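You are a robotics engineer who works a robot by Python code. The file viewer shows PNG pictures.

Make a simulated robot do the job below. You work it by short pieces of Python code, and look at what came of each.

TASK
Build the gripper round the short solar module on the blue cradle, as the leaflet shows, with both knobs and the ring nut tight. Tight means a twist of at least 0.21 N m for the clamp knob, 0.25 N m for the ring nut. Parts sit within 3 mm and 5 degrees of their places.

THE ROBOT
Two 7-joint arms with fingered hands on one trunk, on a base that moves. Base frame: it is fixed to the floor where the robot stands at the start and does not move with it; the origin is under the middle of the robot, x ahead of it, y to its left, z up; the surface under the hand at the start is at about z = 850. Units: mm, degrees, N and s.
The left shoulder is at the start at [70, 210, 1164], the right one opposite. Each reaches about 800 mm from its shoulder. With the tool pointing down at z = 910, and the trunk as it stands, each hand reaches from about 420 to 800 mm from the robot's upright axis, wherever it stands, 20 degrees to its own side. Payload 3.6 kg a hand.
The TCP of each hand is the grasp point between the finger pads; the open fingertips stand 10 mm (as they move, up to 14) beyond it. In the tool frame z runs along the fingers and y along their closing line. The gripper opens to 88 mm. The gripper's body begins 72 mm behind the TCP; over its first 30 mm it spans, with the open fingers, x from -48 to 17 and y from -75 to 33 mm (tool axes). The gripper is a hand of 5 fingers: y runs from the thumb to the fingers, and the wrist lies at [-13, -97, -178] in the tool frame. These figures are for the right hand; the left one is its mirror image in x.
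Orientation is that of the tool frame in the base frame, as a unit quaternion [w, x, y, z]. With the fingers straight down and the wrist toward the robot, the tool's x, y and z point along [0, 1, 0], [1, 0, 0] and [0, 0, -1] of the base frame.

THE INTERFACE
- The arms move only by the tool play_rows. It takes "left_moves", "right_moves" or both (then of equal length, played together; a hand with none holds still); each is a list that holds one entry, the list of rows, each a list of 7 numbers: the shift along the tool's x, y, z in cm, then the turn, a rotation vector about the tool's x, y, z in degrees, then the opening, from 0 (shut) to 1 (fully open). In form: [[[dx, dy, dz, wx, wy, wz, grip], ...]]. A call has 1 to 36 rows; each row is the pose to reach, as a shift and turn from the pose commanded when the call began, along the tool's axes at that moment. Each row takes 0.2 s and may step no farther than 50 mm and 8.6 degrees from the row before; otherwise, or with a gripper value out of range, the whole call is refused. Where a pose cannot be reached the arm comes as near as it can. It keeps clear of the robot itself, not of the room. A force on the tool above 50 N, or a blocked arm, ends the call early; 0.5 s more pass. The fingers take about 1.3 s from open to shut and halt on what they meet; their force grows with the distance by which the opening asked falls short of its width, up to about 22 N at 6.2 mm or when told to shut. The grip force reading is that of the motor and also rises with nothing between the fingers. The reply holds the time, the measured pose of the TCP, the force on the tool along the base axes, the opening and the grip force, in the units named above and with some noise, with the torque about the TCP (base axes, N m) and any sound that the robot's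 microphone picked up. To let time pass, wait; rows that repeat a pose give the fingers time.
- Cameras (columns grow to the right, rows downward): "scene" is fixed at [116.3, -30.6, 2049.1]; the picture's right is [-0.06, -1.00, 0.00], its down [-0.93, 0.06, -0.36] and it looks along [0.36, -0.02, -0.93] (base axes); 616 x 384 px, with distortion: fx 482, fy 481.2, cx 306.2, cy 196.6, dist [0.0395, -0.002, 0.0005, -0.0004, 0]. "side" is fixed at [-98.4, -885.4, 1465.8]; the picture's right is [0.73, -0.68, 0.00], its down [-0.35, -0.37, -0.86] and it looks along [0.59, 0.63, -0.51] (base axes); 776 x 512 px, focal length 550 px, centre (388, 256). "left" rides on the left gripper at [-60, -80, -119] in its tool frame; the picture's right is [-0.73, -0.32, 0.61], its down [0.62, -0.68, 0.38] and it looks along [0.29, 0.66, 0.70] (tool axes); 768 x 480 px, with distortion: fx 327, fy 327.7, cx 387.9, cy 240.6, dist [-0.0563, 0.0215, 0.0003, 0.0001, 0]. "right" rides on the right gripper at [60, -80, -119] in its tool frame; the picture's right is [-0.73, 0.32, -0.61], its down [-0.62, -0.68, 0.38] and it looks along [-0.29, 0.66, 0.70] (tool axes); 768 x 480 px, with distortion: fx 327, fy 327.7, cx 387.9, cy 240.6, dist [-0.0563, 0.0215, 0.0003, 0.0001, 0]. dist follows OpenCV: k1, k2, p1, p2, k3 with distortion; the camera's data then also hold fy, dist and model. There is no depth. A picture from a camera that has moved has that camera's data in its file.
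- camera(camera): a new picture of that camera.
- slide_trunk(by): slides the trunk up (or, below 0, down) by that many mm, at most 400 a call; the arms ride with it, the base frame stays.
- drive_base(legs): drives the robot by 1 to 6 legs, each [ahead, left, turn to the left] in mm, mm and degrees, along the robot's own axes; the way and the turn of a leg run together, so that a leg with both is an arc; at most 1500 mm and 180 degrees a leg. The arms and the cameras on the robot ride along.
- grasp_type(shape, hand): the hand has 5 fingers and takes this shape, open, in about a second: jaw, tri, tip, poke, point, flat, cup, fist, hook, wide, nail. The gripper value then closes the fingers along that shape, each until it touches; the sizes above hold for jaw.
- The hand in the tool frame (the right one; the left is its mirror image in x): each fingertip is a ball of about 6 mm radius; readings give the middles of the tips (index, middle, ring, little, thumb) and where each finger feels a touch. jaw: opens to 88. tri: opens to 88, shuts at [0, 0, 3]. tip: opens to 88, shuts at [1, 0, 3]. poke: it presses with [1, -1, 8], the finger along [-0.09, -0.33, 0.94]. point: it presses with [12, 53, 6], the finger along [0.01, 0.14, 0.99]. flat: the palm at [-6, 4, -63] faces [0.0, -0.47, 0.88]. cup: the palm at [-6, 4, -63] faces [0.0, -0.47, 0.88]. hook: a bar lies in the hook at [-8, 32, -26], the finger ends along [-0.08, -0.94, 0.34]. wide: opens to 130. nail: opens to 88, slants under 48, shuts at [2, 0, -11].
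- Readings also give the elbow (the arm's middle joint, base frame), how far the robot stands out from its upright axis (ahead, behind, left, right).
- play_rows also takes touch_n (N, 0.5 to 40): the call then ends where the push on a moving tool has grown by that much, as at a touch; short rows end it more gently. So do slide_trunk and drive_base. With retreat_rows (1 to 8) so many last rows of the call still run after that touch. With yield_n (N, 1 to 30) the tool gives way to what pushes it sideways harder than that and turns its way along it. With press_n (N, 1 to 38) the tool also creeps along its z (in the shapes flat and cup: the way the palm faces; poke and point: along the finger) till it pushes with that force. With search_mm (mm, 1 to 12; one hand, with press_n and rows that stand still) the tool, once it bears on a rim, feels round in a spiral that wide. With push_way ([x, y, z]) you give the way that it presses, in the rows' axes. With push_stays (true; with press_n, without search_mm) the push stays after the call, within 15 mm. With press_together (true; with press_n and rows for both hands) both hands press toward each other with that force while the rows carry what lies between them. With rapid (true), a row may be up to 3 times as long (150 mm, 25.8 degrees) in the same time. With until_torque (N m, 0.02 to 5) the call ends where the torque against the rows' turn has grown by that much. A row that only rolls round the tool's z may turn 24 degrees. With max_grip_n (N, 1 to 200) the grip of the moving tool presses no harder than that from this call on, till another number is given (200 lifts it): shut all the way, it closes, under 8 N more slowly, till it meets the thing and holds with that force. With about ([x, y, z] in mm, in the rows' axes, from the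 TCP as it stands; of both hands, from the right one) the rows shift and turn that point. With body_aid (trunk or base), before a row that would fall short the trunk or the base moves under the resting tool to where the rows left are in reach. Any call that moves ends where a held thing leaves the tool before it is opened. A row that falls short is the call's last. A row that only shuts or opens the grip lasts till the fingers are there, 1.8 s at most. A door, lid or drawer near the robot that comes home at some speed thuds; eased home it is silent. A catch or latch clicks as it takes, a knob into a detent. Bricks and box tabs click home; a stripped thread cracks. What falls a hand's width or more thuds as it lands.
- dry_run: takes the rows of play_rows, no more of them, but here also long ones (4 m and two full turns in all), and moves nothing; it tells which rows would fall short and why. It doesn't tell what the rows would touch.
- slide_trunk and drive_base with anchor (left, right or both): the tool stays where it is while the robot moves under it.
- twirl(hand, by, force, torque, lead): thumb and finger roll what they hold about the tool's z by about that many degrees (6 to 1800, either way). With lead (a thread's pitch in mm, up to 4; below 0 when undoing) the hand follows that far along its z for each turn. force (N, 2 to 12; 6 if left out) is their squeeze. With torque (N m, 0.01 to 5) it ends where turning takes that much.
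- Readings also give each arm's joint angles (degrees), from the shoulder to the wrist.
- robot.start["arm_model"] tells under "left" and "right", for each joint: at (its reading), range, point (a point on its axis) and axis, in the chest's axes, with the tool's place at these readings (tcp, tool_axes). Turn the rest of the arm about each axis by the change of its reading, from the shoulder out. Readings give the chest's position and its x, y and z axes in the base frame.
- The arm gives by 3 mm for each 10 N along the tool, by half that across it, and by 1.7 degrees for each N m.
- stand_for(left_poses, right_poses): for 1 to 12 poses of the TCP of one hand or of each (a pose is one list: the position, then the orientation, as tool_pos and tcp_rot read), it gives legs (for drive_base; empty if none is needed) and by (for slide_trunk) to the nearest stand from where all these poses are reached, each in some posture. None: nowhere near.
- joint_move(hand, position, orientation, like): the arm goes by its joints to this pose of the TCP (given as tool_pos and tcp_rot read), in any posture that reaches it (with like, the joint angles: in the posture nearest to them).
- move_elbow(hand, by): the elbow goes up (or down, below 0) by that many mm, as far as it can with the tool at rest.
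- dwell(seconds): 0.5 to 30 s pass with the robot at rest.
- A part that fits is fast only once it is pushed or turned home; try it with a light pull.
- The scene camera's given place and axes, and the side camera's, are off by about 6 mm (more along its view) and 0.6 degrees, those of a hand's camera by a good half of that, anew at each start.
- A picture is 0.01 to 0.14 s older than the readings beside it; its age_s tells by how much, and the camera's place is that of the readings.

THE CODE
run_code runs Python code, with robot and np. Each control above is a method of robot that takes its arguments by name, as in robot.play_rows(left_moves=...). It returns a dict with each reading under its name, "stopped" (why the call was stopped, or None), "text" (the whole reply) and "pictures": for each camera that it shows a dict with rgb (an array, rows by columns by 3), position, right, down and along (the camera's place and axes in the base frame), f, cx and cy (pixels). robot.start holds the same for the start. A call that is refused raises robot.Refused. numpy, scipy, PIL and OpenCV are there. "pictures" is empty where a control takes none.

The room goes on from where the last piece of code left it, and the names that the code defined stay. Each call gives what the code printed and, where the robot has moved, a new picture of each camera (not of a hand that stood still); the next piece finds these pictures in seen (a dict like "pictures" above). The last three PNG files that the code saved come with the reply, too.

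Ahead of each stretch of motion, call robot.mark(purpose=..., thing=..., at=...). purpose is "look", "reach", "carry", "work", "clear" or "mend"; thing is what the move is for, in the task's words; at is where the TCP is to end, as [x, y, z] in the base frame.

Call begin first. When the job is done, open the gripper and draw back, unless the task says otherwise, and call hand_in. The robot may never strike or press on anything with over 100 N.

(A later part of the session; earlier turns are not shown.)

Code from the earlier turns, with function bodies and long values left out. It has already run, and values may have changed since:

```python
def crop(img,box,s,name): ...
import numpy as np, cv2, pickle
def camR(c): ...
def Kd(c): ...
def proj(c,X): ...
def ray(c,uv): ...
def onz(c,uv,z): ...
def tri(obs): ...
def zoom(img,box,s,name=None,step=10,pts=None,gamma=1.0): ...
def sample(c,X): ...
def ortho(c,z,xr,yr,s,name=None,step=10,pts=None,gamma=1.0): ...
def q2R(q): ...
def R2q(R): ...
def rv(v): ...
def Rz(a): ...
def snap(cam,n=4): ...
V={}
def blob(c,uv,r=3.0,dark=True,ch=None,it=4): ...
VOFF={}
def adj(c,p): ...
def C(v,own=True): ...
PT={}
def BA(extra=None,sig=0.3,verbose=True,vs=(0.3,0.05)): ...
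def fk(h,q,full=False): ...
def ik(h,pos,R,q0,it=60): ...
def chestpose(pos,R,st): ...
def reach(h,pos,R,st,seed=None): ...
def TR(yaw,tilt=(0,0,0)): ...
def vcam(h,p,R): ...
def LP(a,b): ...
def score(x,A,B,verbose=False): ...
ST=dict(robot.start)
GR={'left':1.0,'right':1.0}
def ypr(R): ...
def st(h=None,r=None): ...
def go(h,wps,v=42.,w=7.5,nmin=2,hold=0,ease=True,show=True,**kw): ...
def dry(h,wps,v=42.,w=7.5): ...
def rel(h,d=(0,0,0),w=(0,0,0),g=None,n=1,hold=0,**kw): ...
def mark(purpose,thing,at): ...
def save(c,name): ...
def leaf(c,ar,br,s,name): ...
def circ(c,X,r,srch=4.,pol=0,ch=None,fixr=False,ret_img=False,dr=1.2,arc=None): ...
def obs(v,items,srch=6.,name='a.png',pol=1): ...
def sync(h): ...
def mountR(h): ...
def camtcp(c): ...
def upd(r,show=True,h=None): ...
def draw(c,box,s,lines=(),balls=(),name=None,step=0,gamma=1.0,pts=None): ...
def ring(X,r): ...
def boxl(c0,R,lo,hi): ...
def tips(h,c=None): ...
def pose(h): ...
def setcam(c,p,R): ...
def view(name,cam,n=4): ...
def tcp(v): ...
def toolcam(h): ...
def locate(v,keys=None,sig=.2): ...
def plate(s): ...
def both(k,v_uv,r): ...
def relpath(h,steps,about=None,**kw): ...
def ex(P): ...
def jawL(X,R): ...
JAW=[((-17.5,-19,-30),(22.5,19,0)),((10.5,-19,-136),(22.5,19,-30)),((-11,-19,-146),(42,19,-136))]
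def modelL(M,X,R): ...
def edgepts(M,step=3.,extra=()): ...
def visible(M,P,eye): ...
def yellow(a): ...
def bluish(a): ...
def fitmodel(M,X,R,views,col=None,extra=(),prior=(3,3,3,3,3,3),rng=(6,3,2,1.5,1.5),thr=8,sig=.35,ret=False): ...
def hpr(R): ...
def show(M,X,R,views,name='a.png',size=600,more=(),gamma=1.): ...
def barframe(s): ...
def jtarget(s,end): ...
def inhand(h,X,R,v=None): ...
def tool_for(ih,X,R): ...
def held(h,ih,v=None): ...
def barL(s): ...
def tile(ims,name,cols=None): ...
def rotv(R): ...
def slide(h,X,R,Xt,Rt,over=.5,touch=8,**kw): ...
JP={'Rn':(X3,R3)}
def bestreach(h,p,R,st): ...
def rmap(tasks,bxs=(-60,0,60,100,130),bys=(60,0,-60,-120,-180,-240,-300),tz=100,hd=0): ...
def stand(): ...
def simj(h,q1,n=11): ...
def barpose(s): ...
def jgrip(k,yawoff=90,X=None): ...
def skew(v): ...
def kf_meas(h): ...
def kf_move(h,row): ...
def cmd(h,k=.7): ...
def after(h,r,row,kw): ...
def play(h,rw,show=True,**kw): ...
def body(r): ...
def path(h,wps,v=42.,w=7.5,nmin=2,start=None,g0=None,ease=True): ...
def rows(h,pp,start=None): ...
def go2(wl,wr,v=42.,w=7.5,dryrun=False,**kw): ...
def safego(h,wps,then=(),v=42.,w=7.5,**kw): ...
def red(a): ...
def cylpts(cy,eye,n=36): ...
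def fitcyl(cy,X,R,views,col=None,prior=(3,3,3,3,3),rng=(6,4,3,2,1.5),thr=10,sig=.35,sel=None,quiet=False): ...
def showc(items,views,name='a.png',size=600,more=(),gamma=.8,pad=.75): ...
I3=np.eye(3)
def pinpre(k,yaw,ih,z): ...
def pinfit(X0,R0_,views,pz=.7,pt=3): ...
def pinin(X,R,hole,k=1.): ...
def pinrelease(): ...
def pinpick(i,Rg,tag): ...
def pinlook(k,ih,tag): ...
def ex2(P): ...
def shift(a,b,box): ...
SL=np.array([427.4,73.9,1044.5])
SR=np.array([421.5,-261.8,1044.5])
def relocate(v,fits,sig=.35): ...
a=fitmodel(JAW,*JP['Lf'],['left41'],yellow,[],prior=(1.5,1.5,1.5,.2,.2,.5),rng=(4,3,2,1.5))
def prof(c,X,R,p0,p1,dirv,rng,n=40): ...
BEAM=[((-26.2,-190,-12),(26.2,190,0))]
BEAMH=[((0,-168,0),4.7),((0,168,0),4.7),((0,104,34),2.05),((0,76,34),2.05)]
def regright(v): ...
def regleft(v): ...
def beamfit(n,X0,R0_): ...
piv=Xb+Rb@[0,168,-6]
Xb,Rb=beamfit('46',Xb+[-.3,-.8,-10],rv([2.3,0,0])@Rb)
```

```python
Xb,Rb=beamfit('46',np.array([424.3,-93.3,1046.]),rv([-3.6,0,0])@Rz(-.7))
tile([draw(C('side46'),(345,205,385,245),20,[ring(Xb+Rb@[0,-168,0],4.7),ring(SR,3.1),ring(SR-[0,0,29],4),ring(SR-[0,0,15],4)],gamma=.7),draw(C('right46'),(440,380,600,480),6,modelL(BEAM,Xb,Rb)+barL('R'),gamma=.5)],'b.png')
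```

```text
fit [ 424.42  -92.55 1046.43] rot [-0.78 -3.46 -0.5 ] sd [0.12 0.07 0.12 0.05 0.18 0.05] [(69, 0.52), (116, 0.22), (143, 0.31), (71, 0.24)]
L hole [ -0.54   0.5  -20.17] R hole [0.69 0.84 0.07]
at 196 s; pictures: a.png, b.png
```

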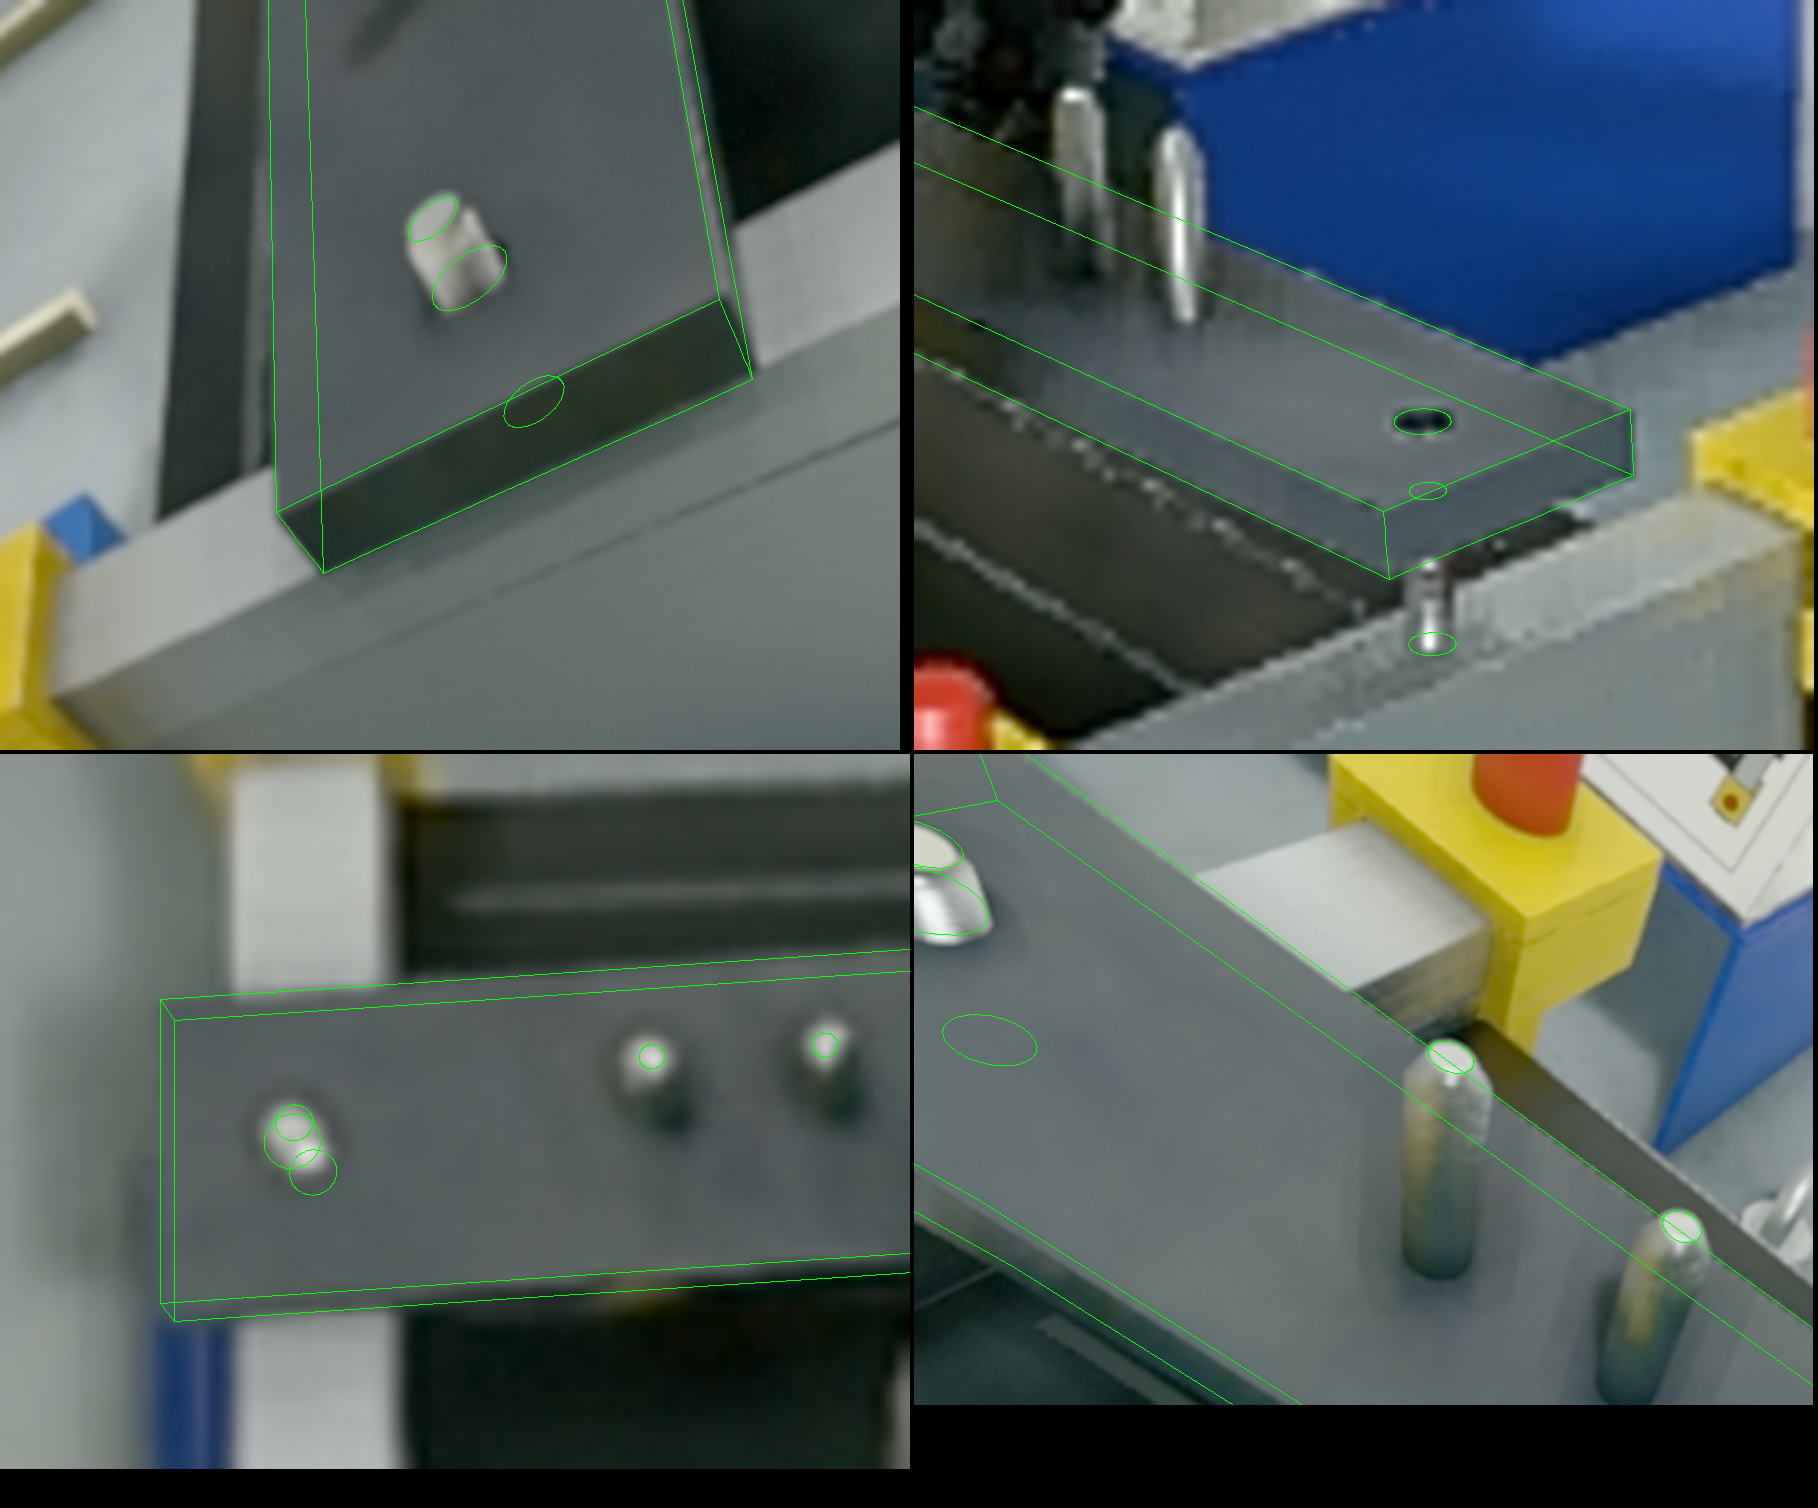

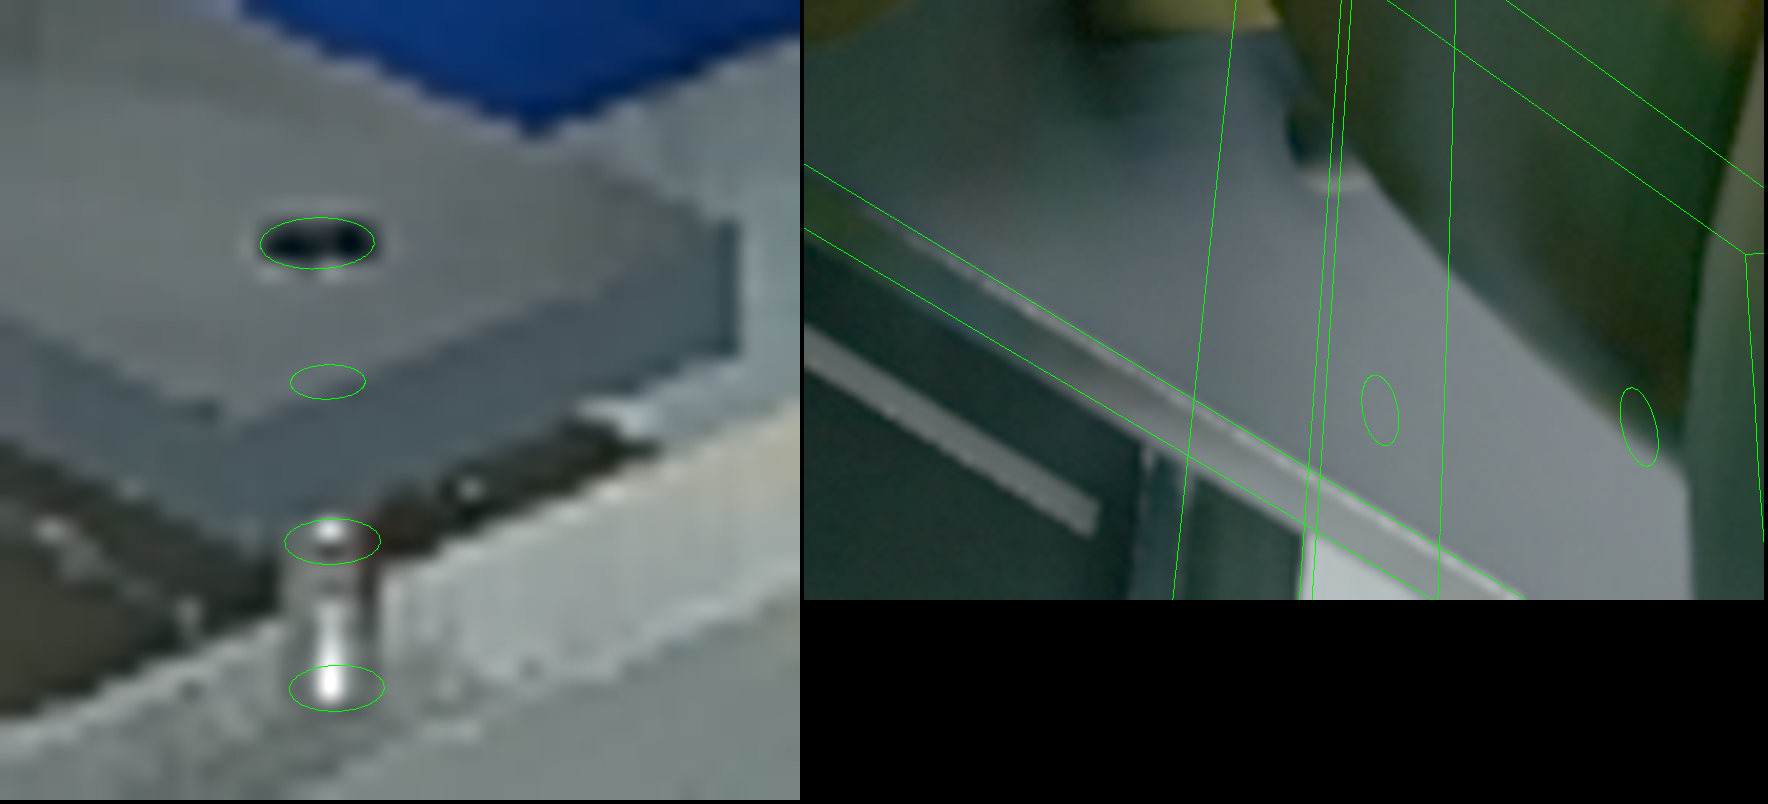

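```python
relpath('right',[([-.2,-.6,0],[.4,0,-.05]),([-.4,-1.2,0],[.9,0,-.1]),([-.4,-1.2,0],[1.5,0,-.1])],about=Xb)
for k in('right','left','side','scene'): view(k+'47',k,5)
regright('right47'); regleft('left47')
def rhole(n):
    "right hole's height from the side view"
    uv=blob(V['side'+n],(360.5,217.5),5.5); v=ray(C('side'+n),uv)[0]; c0=C('side'+n)['position']; t=((SR-c0)[:2]@v[:2])/(v[:2]@v[:2]); return c0+t*v
q=rhole('47'); print(q)
z=q[2]; tilt=-np.degrees((z-Xb[2])/168)
Xb,Rb=beamfit('47',Xb+[-.4,-1,0],rv([tilt,0,0])@Rz(-.9))
```

```text
t=196.7 stopped=None base=[60.6, -162.7, -0.2] chest z=1200.0
  right [ 425.38  -94.7  1044.32] ypr [-1.08  0.98  3.4 ] F [-0.9, -0.2, -8.0] T [0.02, 0.0, 0.04] w 42.3 g 22.1 q [ 132.    0. -114.  126.   79.  -65.  130.]
   * right_touch [[6.7, 26.6, 3.9], [-6.8, 27.1, 2.5], None, None, [0.4, -27.7, 3.4]]
   * right joints allow a turn about the tool's z of [60.0, -190.0]
  track err right [ 1.82  1.95  0.51 -0.45 -0.07  0.17]
fit [ 526.     74.06 1021.54] rot [179.46   0.29  -0.05] sd [0.56 0.34 0.51 0.17 0.18 0.24] [(72, 0.21)]
right47 off [ 0.33  0.3  -0.87 -0.05  0.01  0.03] res [-0.04  0.07  0.08  0.11 -0.05 -0.02  0.06 -0.05]
left47 off [ 0.37 -0.22  0.11 -0.05 -0.02  0.02] res [ 0.14 -0.08  0.06 -0.    0.05  0.08 -0.14  0.19 -0.11 -0.11]
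[ 421.05 -261.43 1050.21]
fit [ 424.1   -93.68 1046.58] rot [-1.2  -1.25 -0.01] sd [0.12 0.07 0.12 0.05 0.16 0.05] [(71, 0.53), (140, 0.24), (149, 0.46), (83, 0.32)]
L hole [  0.22   0.08 -13.59] R hole [-0.92 -0.07 -6.26]
at 197 s; pictures: scene, side, a.png
```

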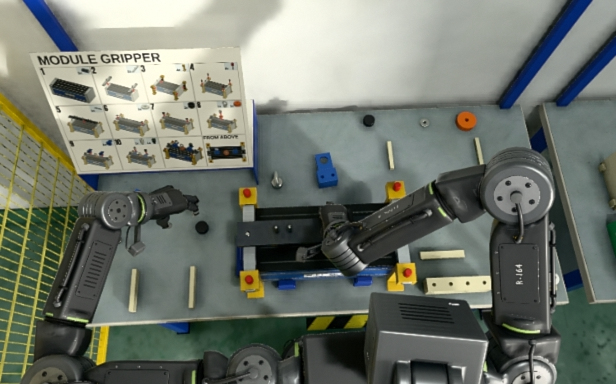

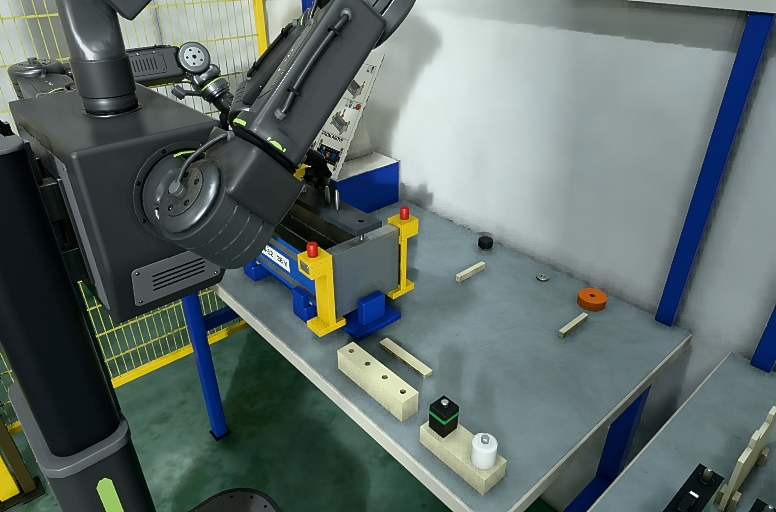

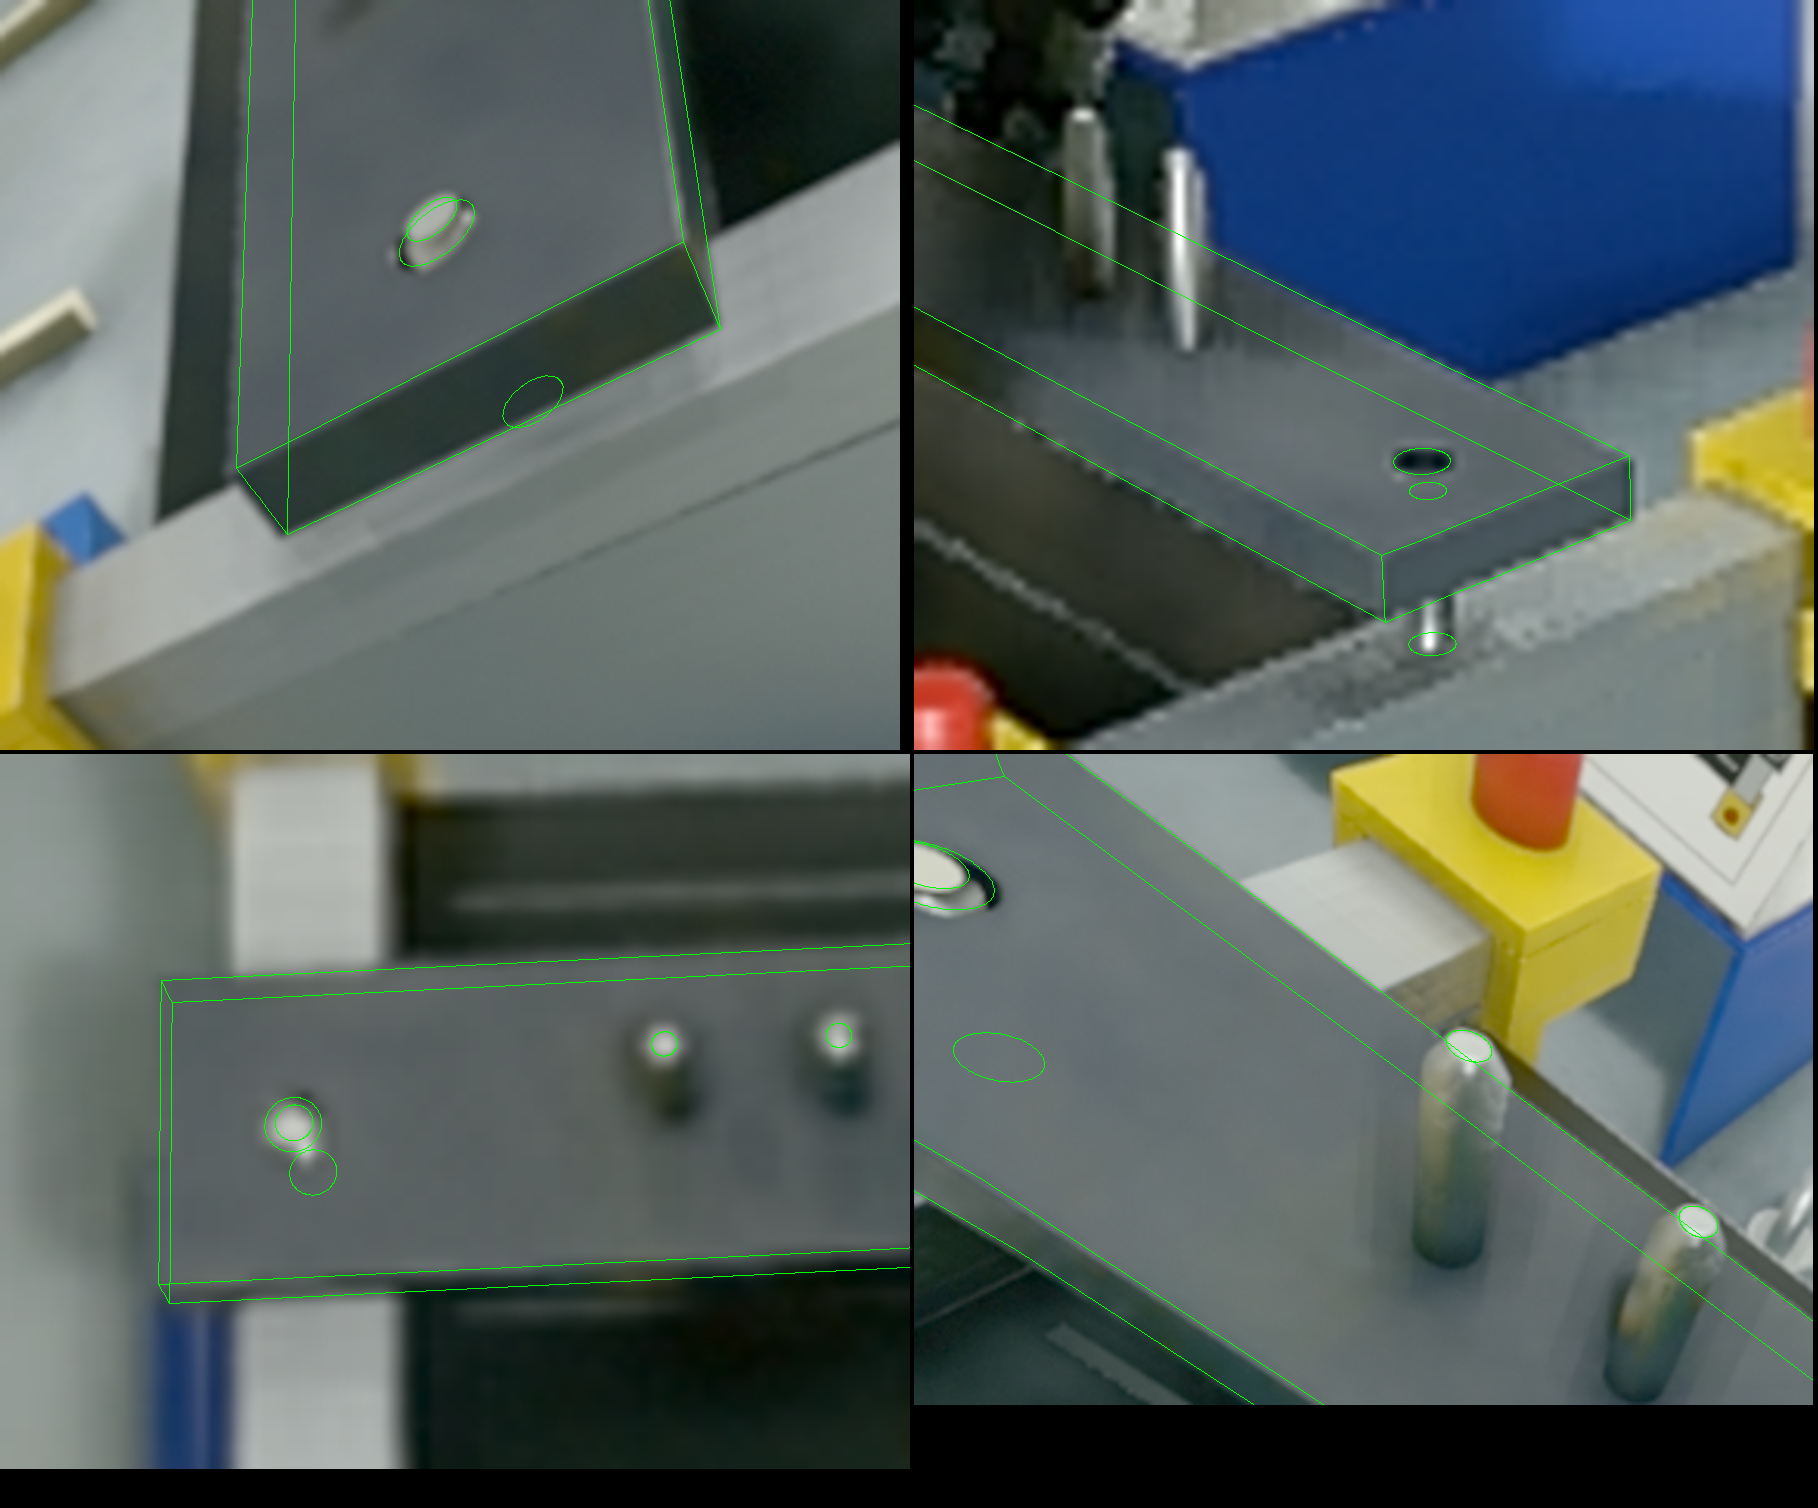

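```python
relpath('right',[([0,0,-z],[min(1,z/12)*.8,0,0]) for z in(4,9,14,18,21,23.5)],about=Xb,touch_n=12)
for k in('right','left','side','scene'): view(k+'48',k,4)
regright('right48'); regleft('left48')
Xb,Rb=beamfit('48',np.array([424.3,-93.8,1027.5]),Rz(-1.05))
```

```text
t=198.3 stopped=None base=[60.6, -162.7, -0.2] chest z=1200.0
  right [ 423.98  -94.31 1025.1 ] ypr [-1.24  0.97  4.48] F [1.3, -0.1, 3.1] T [-0.02, -0.09, 0.06] w 42.2 g 22.0 q [ 130.   -1. -116.  126.   74.  -65.  134.]
   * right_touch [[7.0, 26.8, 3.4], [-6.5, 26.9, 3.0], None, None, [0.9, -27.4, 3.2]]
   * right joints allow a turn about the tool's z of [60.0, -200.0]
  track err right [-0.17  1.83  1.43 -0.07 -0.09 -0.03]
fit [ 524.74   74.4  1021.3 ] rot [179.42   0.34   0.01] sd [0.87 0.49 0.69 0.17 0.18 0.28] [(55, 0.21)]
right48 off [ 0.97 -0.3  -0.14 -0.    0.04  0.05] res [-0.12 -0.19  0.11  0.23 -0.01 -0.02  0.08 -0.01]
left48 off [ 0.34 -0.33  0.38 -0.01  0.02 -0.02] res [ 0.05 -0.02  0.04 -0.    0.04  0.06 -0.    0.01 -0.08 -0.04]
fit [ 424.09  -93.58 1027.93] rot [-1.26 -0.13 -0.38] sd [0.12 0.08 0.15 0.05 0.17 0.04] [(76, 0.4), (104, 0.33), (159, 0.34), (75, 0.24)]
L hole [  0.46   0.45 -28.93] R hole [ -1.02   0.23 -28.22]
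at 198 s; pictures: scene, right, side, a.png
```

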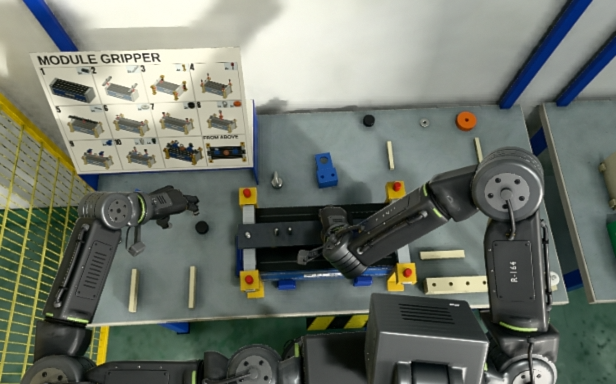

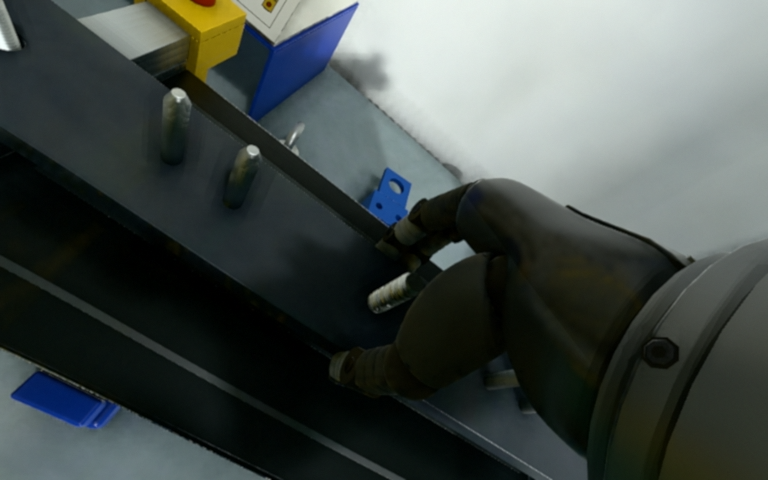

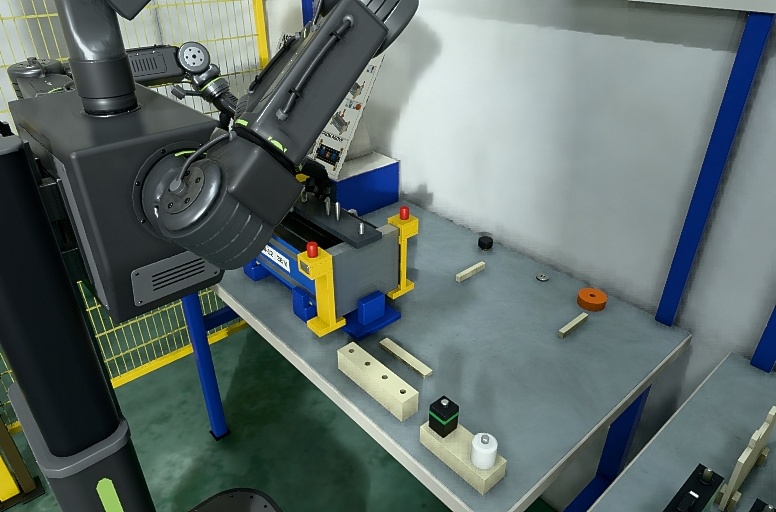

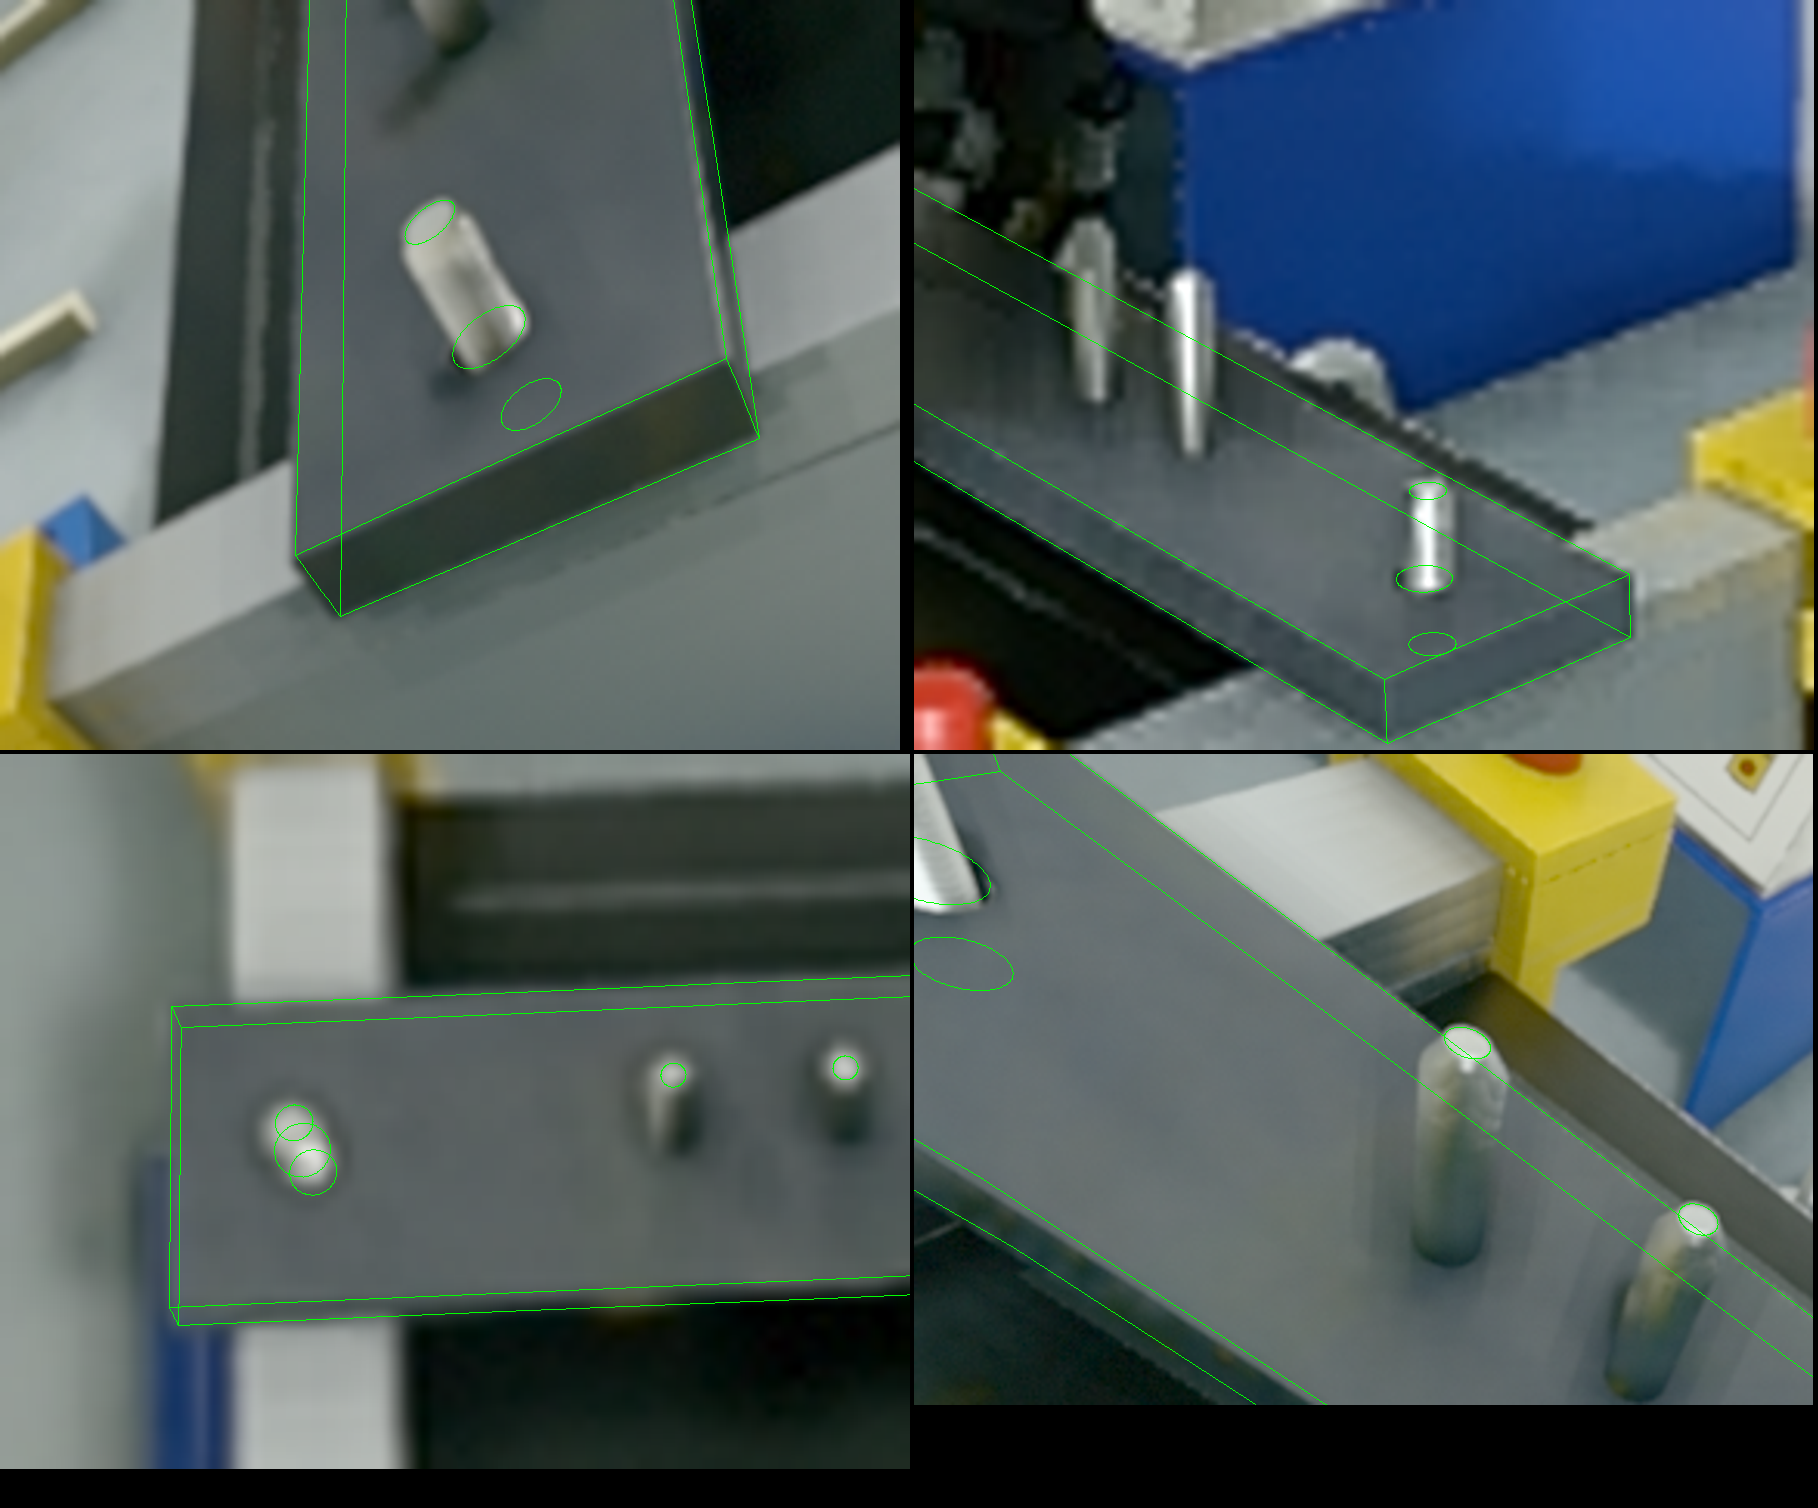

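```python
BP=(Xb.copy(),Rz(hpr(Rb)[0])); BP[0][2]=1027.6
o=circ(C('right42'),PT['wR'],13,3,0,dr=1.5,ret_img=True); print(o[:3]); o2=circ(C('right42'),o[0],4.5,1,0,dr=1.,ret_img=True); print(o2[:3])
tile([zoom(V['right42'],(370,160,425,215),10),o[4],o2[4]],'a.png')
p0,Rc=pose('right')
mark('clear','beam',p0+[0,0,70])
relpath('right',[([0,0,.5],[0,0,0],.6),([0,0,1],[0,0,0],.76)],show=False)
safego('right',[(p0+[0,0,50],None,.78),(p0+[70,-60,85],TR(0),.9),([600,-300,1060],TR(0),1.)])
upd(robot.grasp_type(shape='nail',hand='right'),False); GR['right']=1.
upd(robot.grasp_type(shape='nail',hand='left'),False); GR['left']=1.
print(ST['right_fingertips'],ST['left_fingertips'])
gR=np.r_[PT['wR'][:2],895.]; gL=np.r_[PT['wL'][:2],895.]
wr=[(gR+[-45,12,70],TR(0),.5),(gR,TR(0),.41)]; wl=[(gL+[-8,-60,110],TR(-15),.6),(gL,TR(5),.41)]
go2(wl,wr,dryrun=True)
dry('right',wr+[(gR-[0,0,50],TR(0))]);dry('left',wl+[(gL-[0,0,50],TR(5))])
```

```text
(array([ 778.19, -407.47,  853.66]), np.float64(13.192878779417189), np.float64(0.22008660014907502))
(array([ 778.11, -407.69,  853.66]), np.float64(3.8484559597459747), np.float64(0.2417790101247103))
  track err right [-0.53  0.58 -1.77 -0.12  0.2  -0.15]
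t=204.0 stopped=None base=[60.6, -162.7, -0.2] chest z=1199.4
  right [ 599.93 -298.88 1059.43] ypr [ 0.04 -0.19 -0.04] F [0.6, 0.1, 0.4] T [0.03, -0.02, -0.04] w 87.8 g 0.1 q [ 123.   39. -124.  113.   71.  -58.   81.]
   * right joints allow a turn about the tool's z of [80.0, -120.0]
  track err right [-0.3   1.16 -1.03 -0.06 -0.14  0.01]
[[0.9, 47.8, 1.8], [-8.3, -2.8, -40.0], [-21.2, -6.1, -47.7], [-31.6, -6.7, -52.4], [0.1, -50.2, 1.2]] [[-0.9, 49.2, 1.4], [7.1, -3.1, -37.1], [21.3, -5.9, -45.6], [30.4, -7.1, -52.9], [-0.1, -50.1, 1.0]]
12 every row is in reach
left fingertips at the last pose, as now bent (base frame): [[539.0, 429.0, 893.0], [487.0, 431.0, 934.0], [483.0, 445.0, 941.0], [481.0, 454.0, 947.0], [441.0, 420.0, 894.0]]
right fingertips at the last pose, as now bent (base frame): [[826.0, -406.0, 892.0], [775.0, -415.0, 934.0], [772.0, -428.0, 941.0], [771.0, -438.0, 946.0], [728.0, -407.0, 893.0]]
11 rows: every row is in reach
right fingertips at the last pose, as now bent (base frame): [[826.0, -406.0, 842.0], [775.0, -415.0, 884.0], [772.0, -428.0, 891.0], [771.0, -438.0, 896.0], [728.0, -407.0, 843.0]]
13 rows: every row is in reach
left fingertips at the last pose, as now bent (base frame): [[540.0, 429.0, 843.0], [487.0, 432.0, 884.0], [483.0, 445.0, 891.0], [481.0, 454.0, 897.0], [441.0, 421.0, 844.0]]
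at 208 s; pictures: scene, right, left, side, a.png
```

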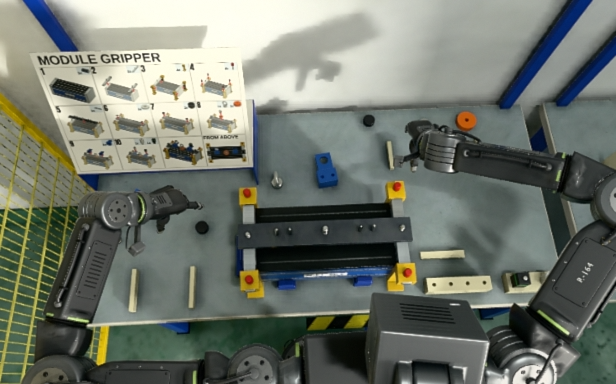

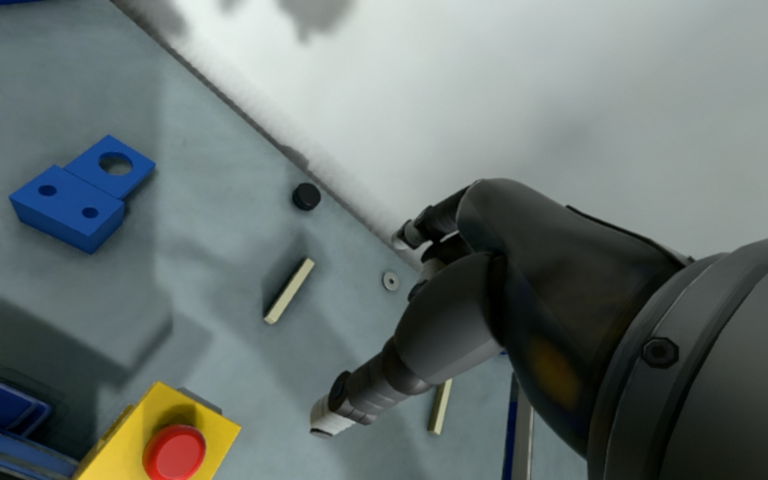

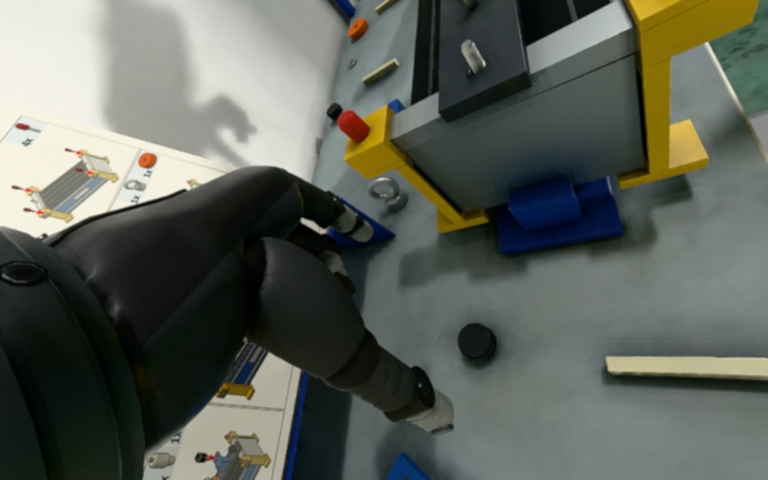

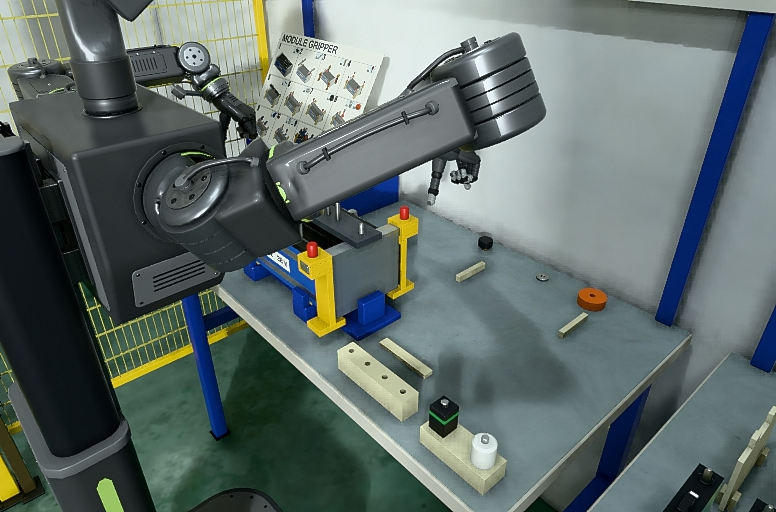

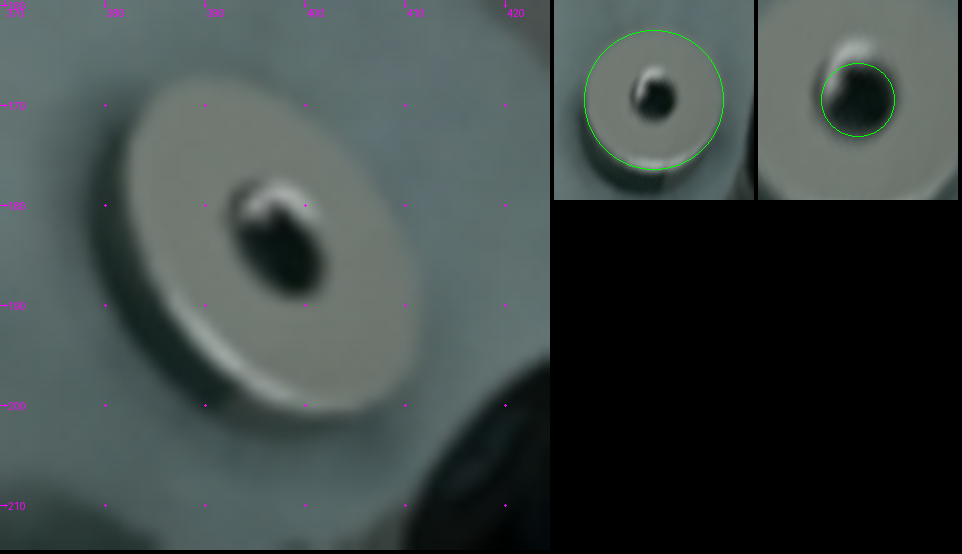

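```python
view('right49','right',3);view('scene49','scene',4)
mark('reach','washer',np.r_[PT['wR'][:2],852])
go2(wl,wr)
print(ST['right_fingertips'],ST['left_fingertips'])
view('right50','right',4);view('left50','left',4)
WASH=[(13,-4,0)]
ims=[];WX={}
for h,k in(('right','wR'),('left','wL')):
    v=h+'50'; X,_=fitcyl(WASH,np.r_[PT[k][:2],853.8],I3,[v],None,prior=(3,3,.2,.05,.05),thr=8); WX[h]=X; print(PT[k],circ(C(v),X,4.5,1,0,dr=.7)[:3])
    ims.append(draw(C(v),(270,200,500,420),4,[ring(X,13),ring(X,4.5)],balls=[(t,6) for t in tips(h)[[0,4]]],gamma=.7))
tile(ims,'a.png')
```

```text
t=217.8 stopped=None base=[60.6, -162.7, -0.2] chest z=1198.3
  left [492.71 425.03 896.09] ypr [ 5.07 -0.08 -0.1 ] F [-1.0, -0.2, 0.2] T [0.02, 0.01, 0.01] w 36.9 g 0.1 q [ 66.  95. -91.  86. 100. -28.  -9.]
  right [ 778.62 -408.21  895.46] ypr [ 0.01 -0.17  0.1 ] F [-0.4, 0.1, -0.4] T [0.0, 0.01, -0.01] w 37.8 g 0.2 q [  89.   26. -120.   51.   88.  -33.   35.]
   * left joints allow a turn about the tool's z of [0.0, 0.0]
   * right joints allow a turn about the tool's z of [50.0, -10.0]
  track err left [ 0.6  -0.52  1.09 -0.1  -0.09  0.07]
  track err right [ 0.27 -0.54  0.28  0.11 -0.21  0.01]
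[[1.5, 25.6, -10.5], [-8.3, -2.8, -40.0], [-21.2, -6.1, -47.7], [-30.7, -7.7, -52.9], [0.4, -25.2, -12.6]] [[-0.9, 23.9, -11.0], [7.1, -3.0, -38.5], [20.5, -6.3, -47.4], [30.6, -7.1, -51.7], [-0.5, -25.1, -11.6]]
cyl [ 777.4  -407.53  853.88] tilt [-0. -0.] sd [0.14 0.12 0.2  0.05 0.05] [(55, 0.35)]
[ 778.28 -407.35  853.66] (array([ 777.45, -407.61,  853.88]), np.float64(4.291335758504196), np.float64(0.17018290528068195))
cyl [492.34 424.96 853.86] tilt [ 0. -0.] sd [0.15 0.14 0.2  0.05 0.05] [(50, 0.35)]
[492.11 425.55 853.6 ] (array([492.41, 424.92, 853.86]), np.float64(4.31296531125728), np.float64(0.08073591686807334))
at 218 s; pictures: scene, right, left, side, a.png
```

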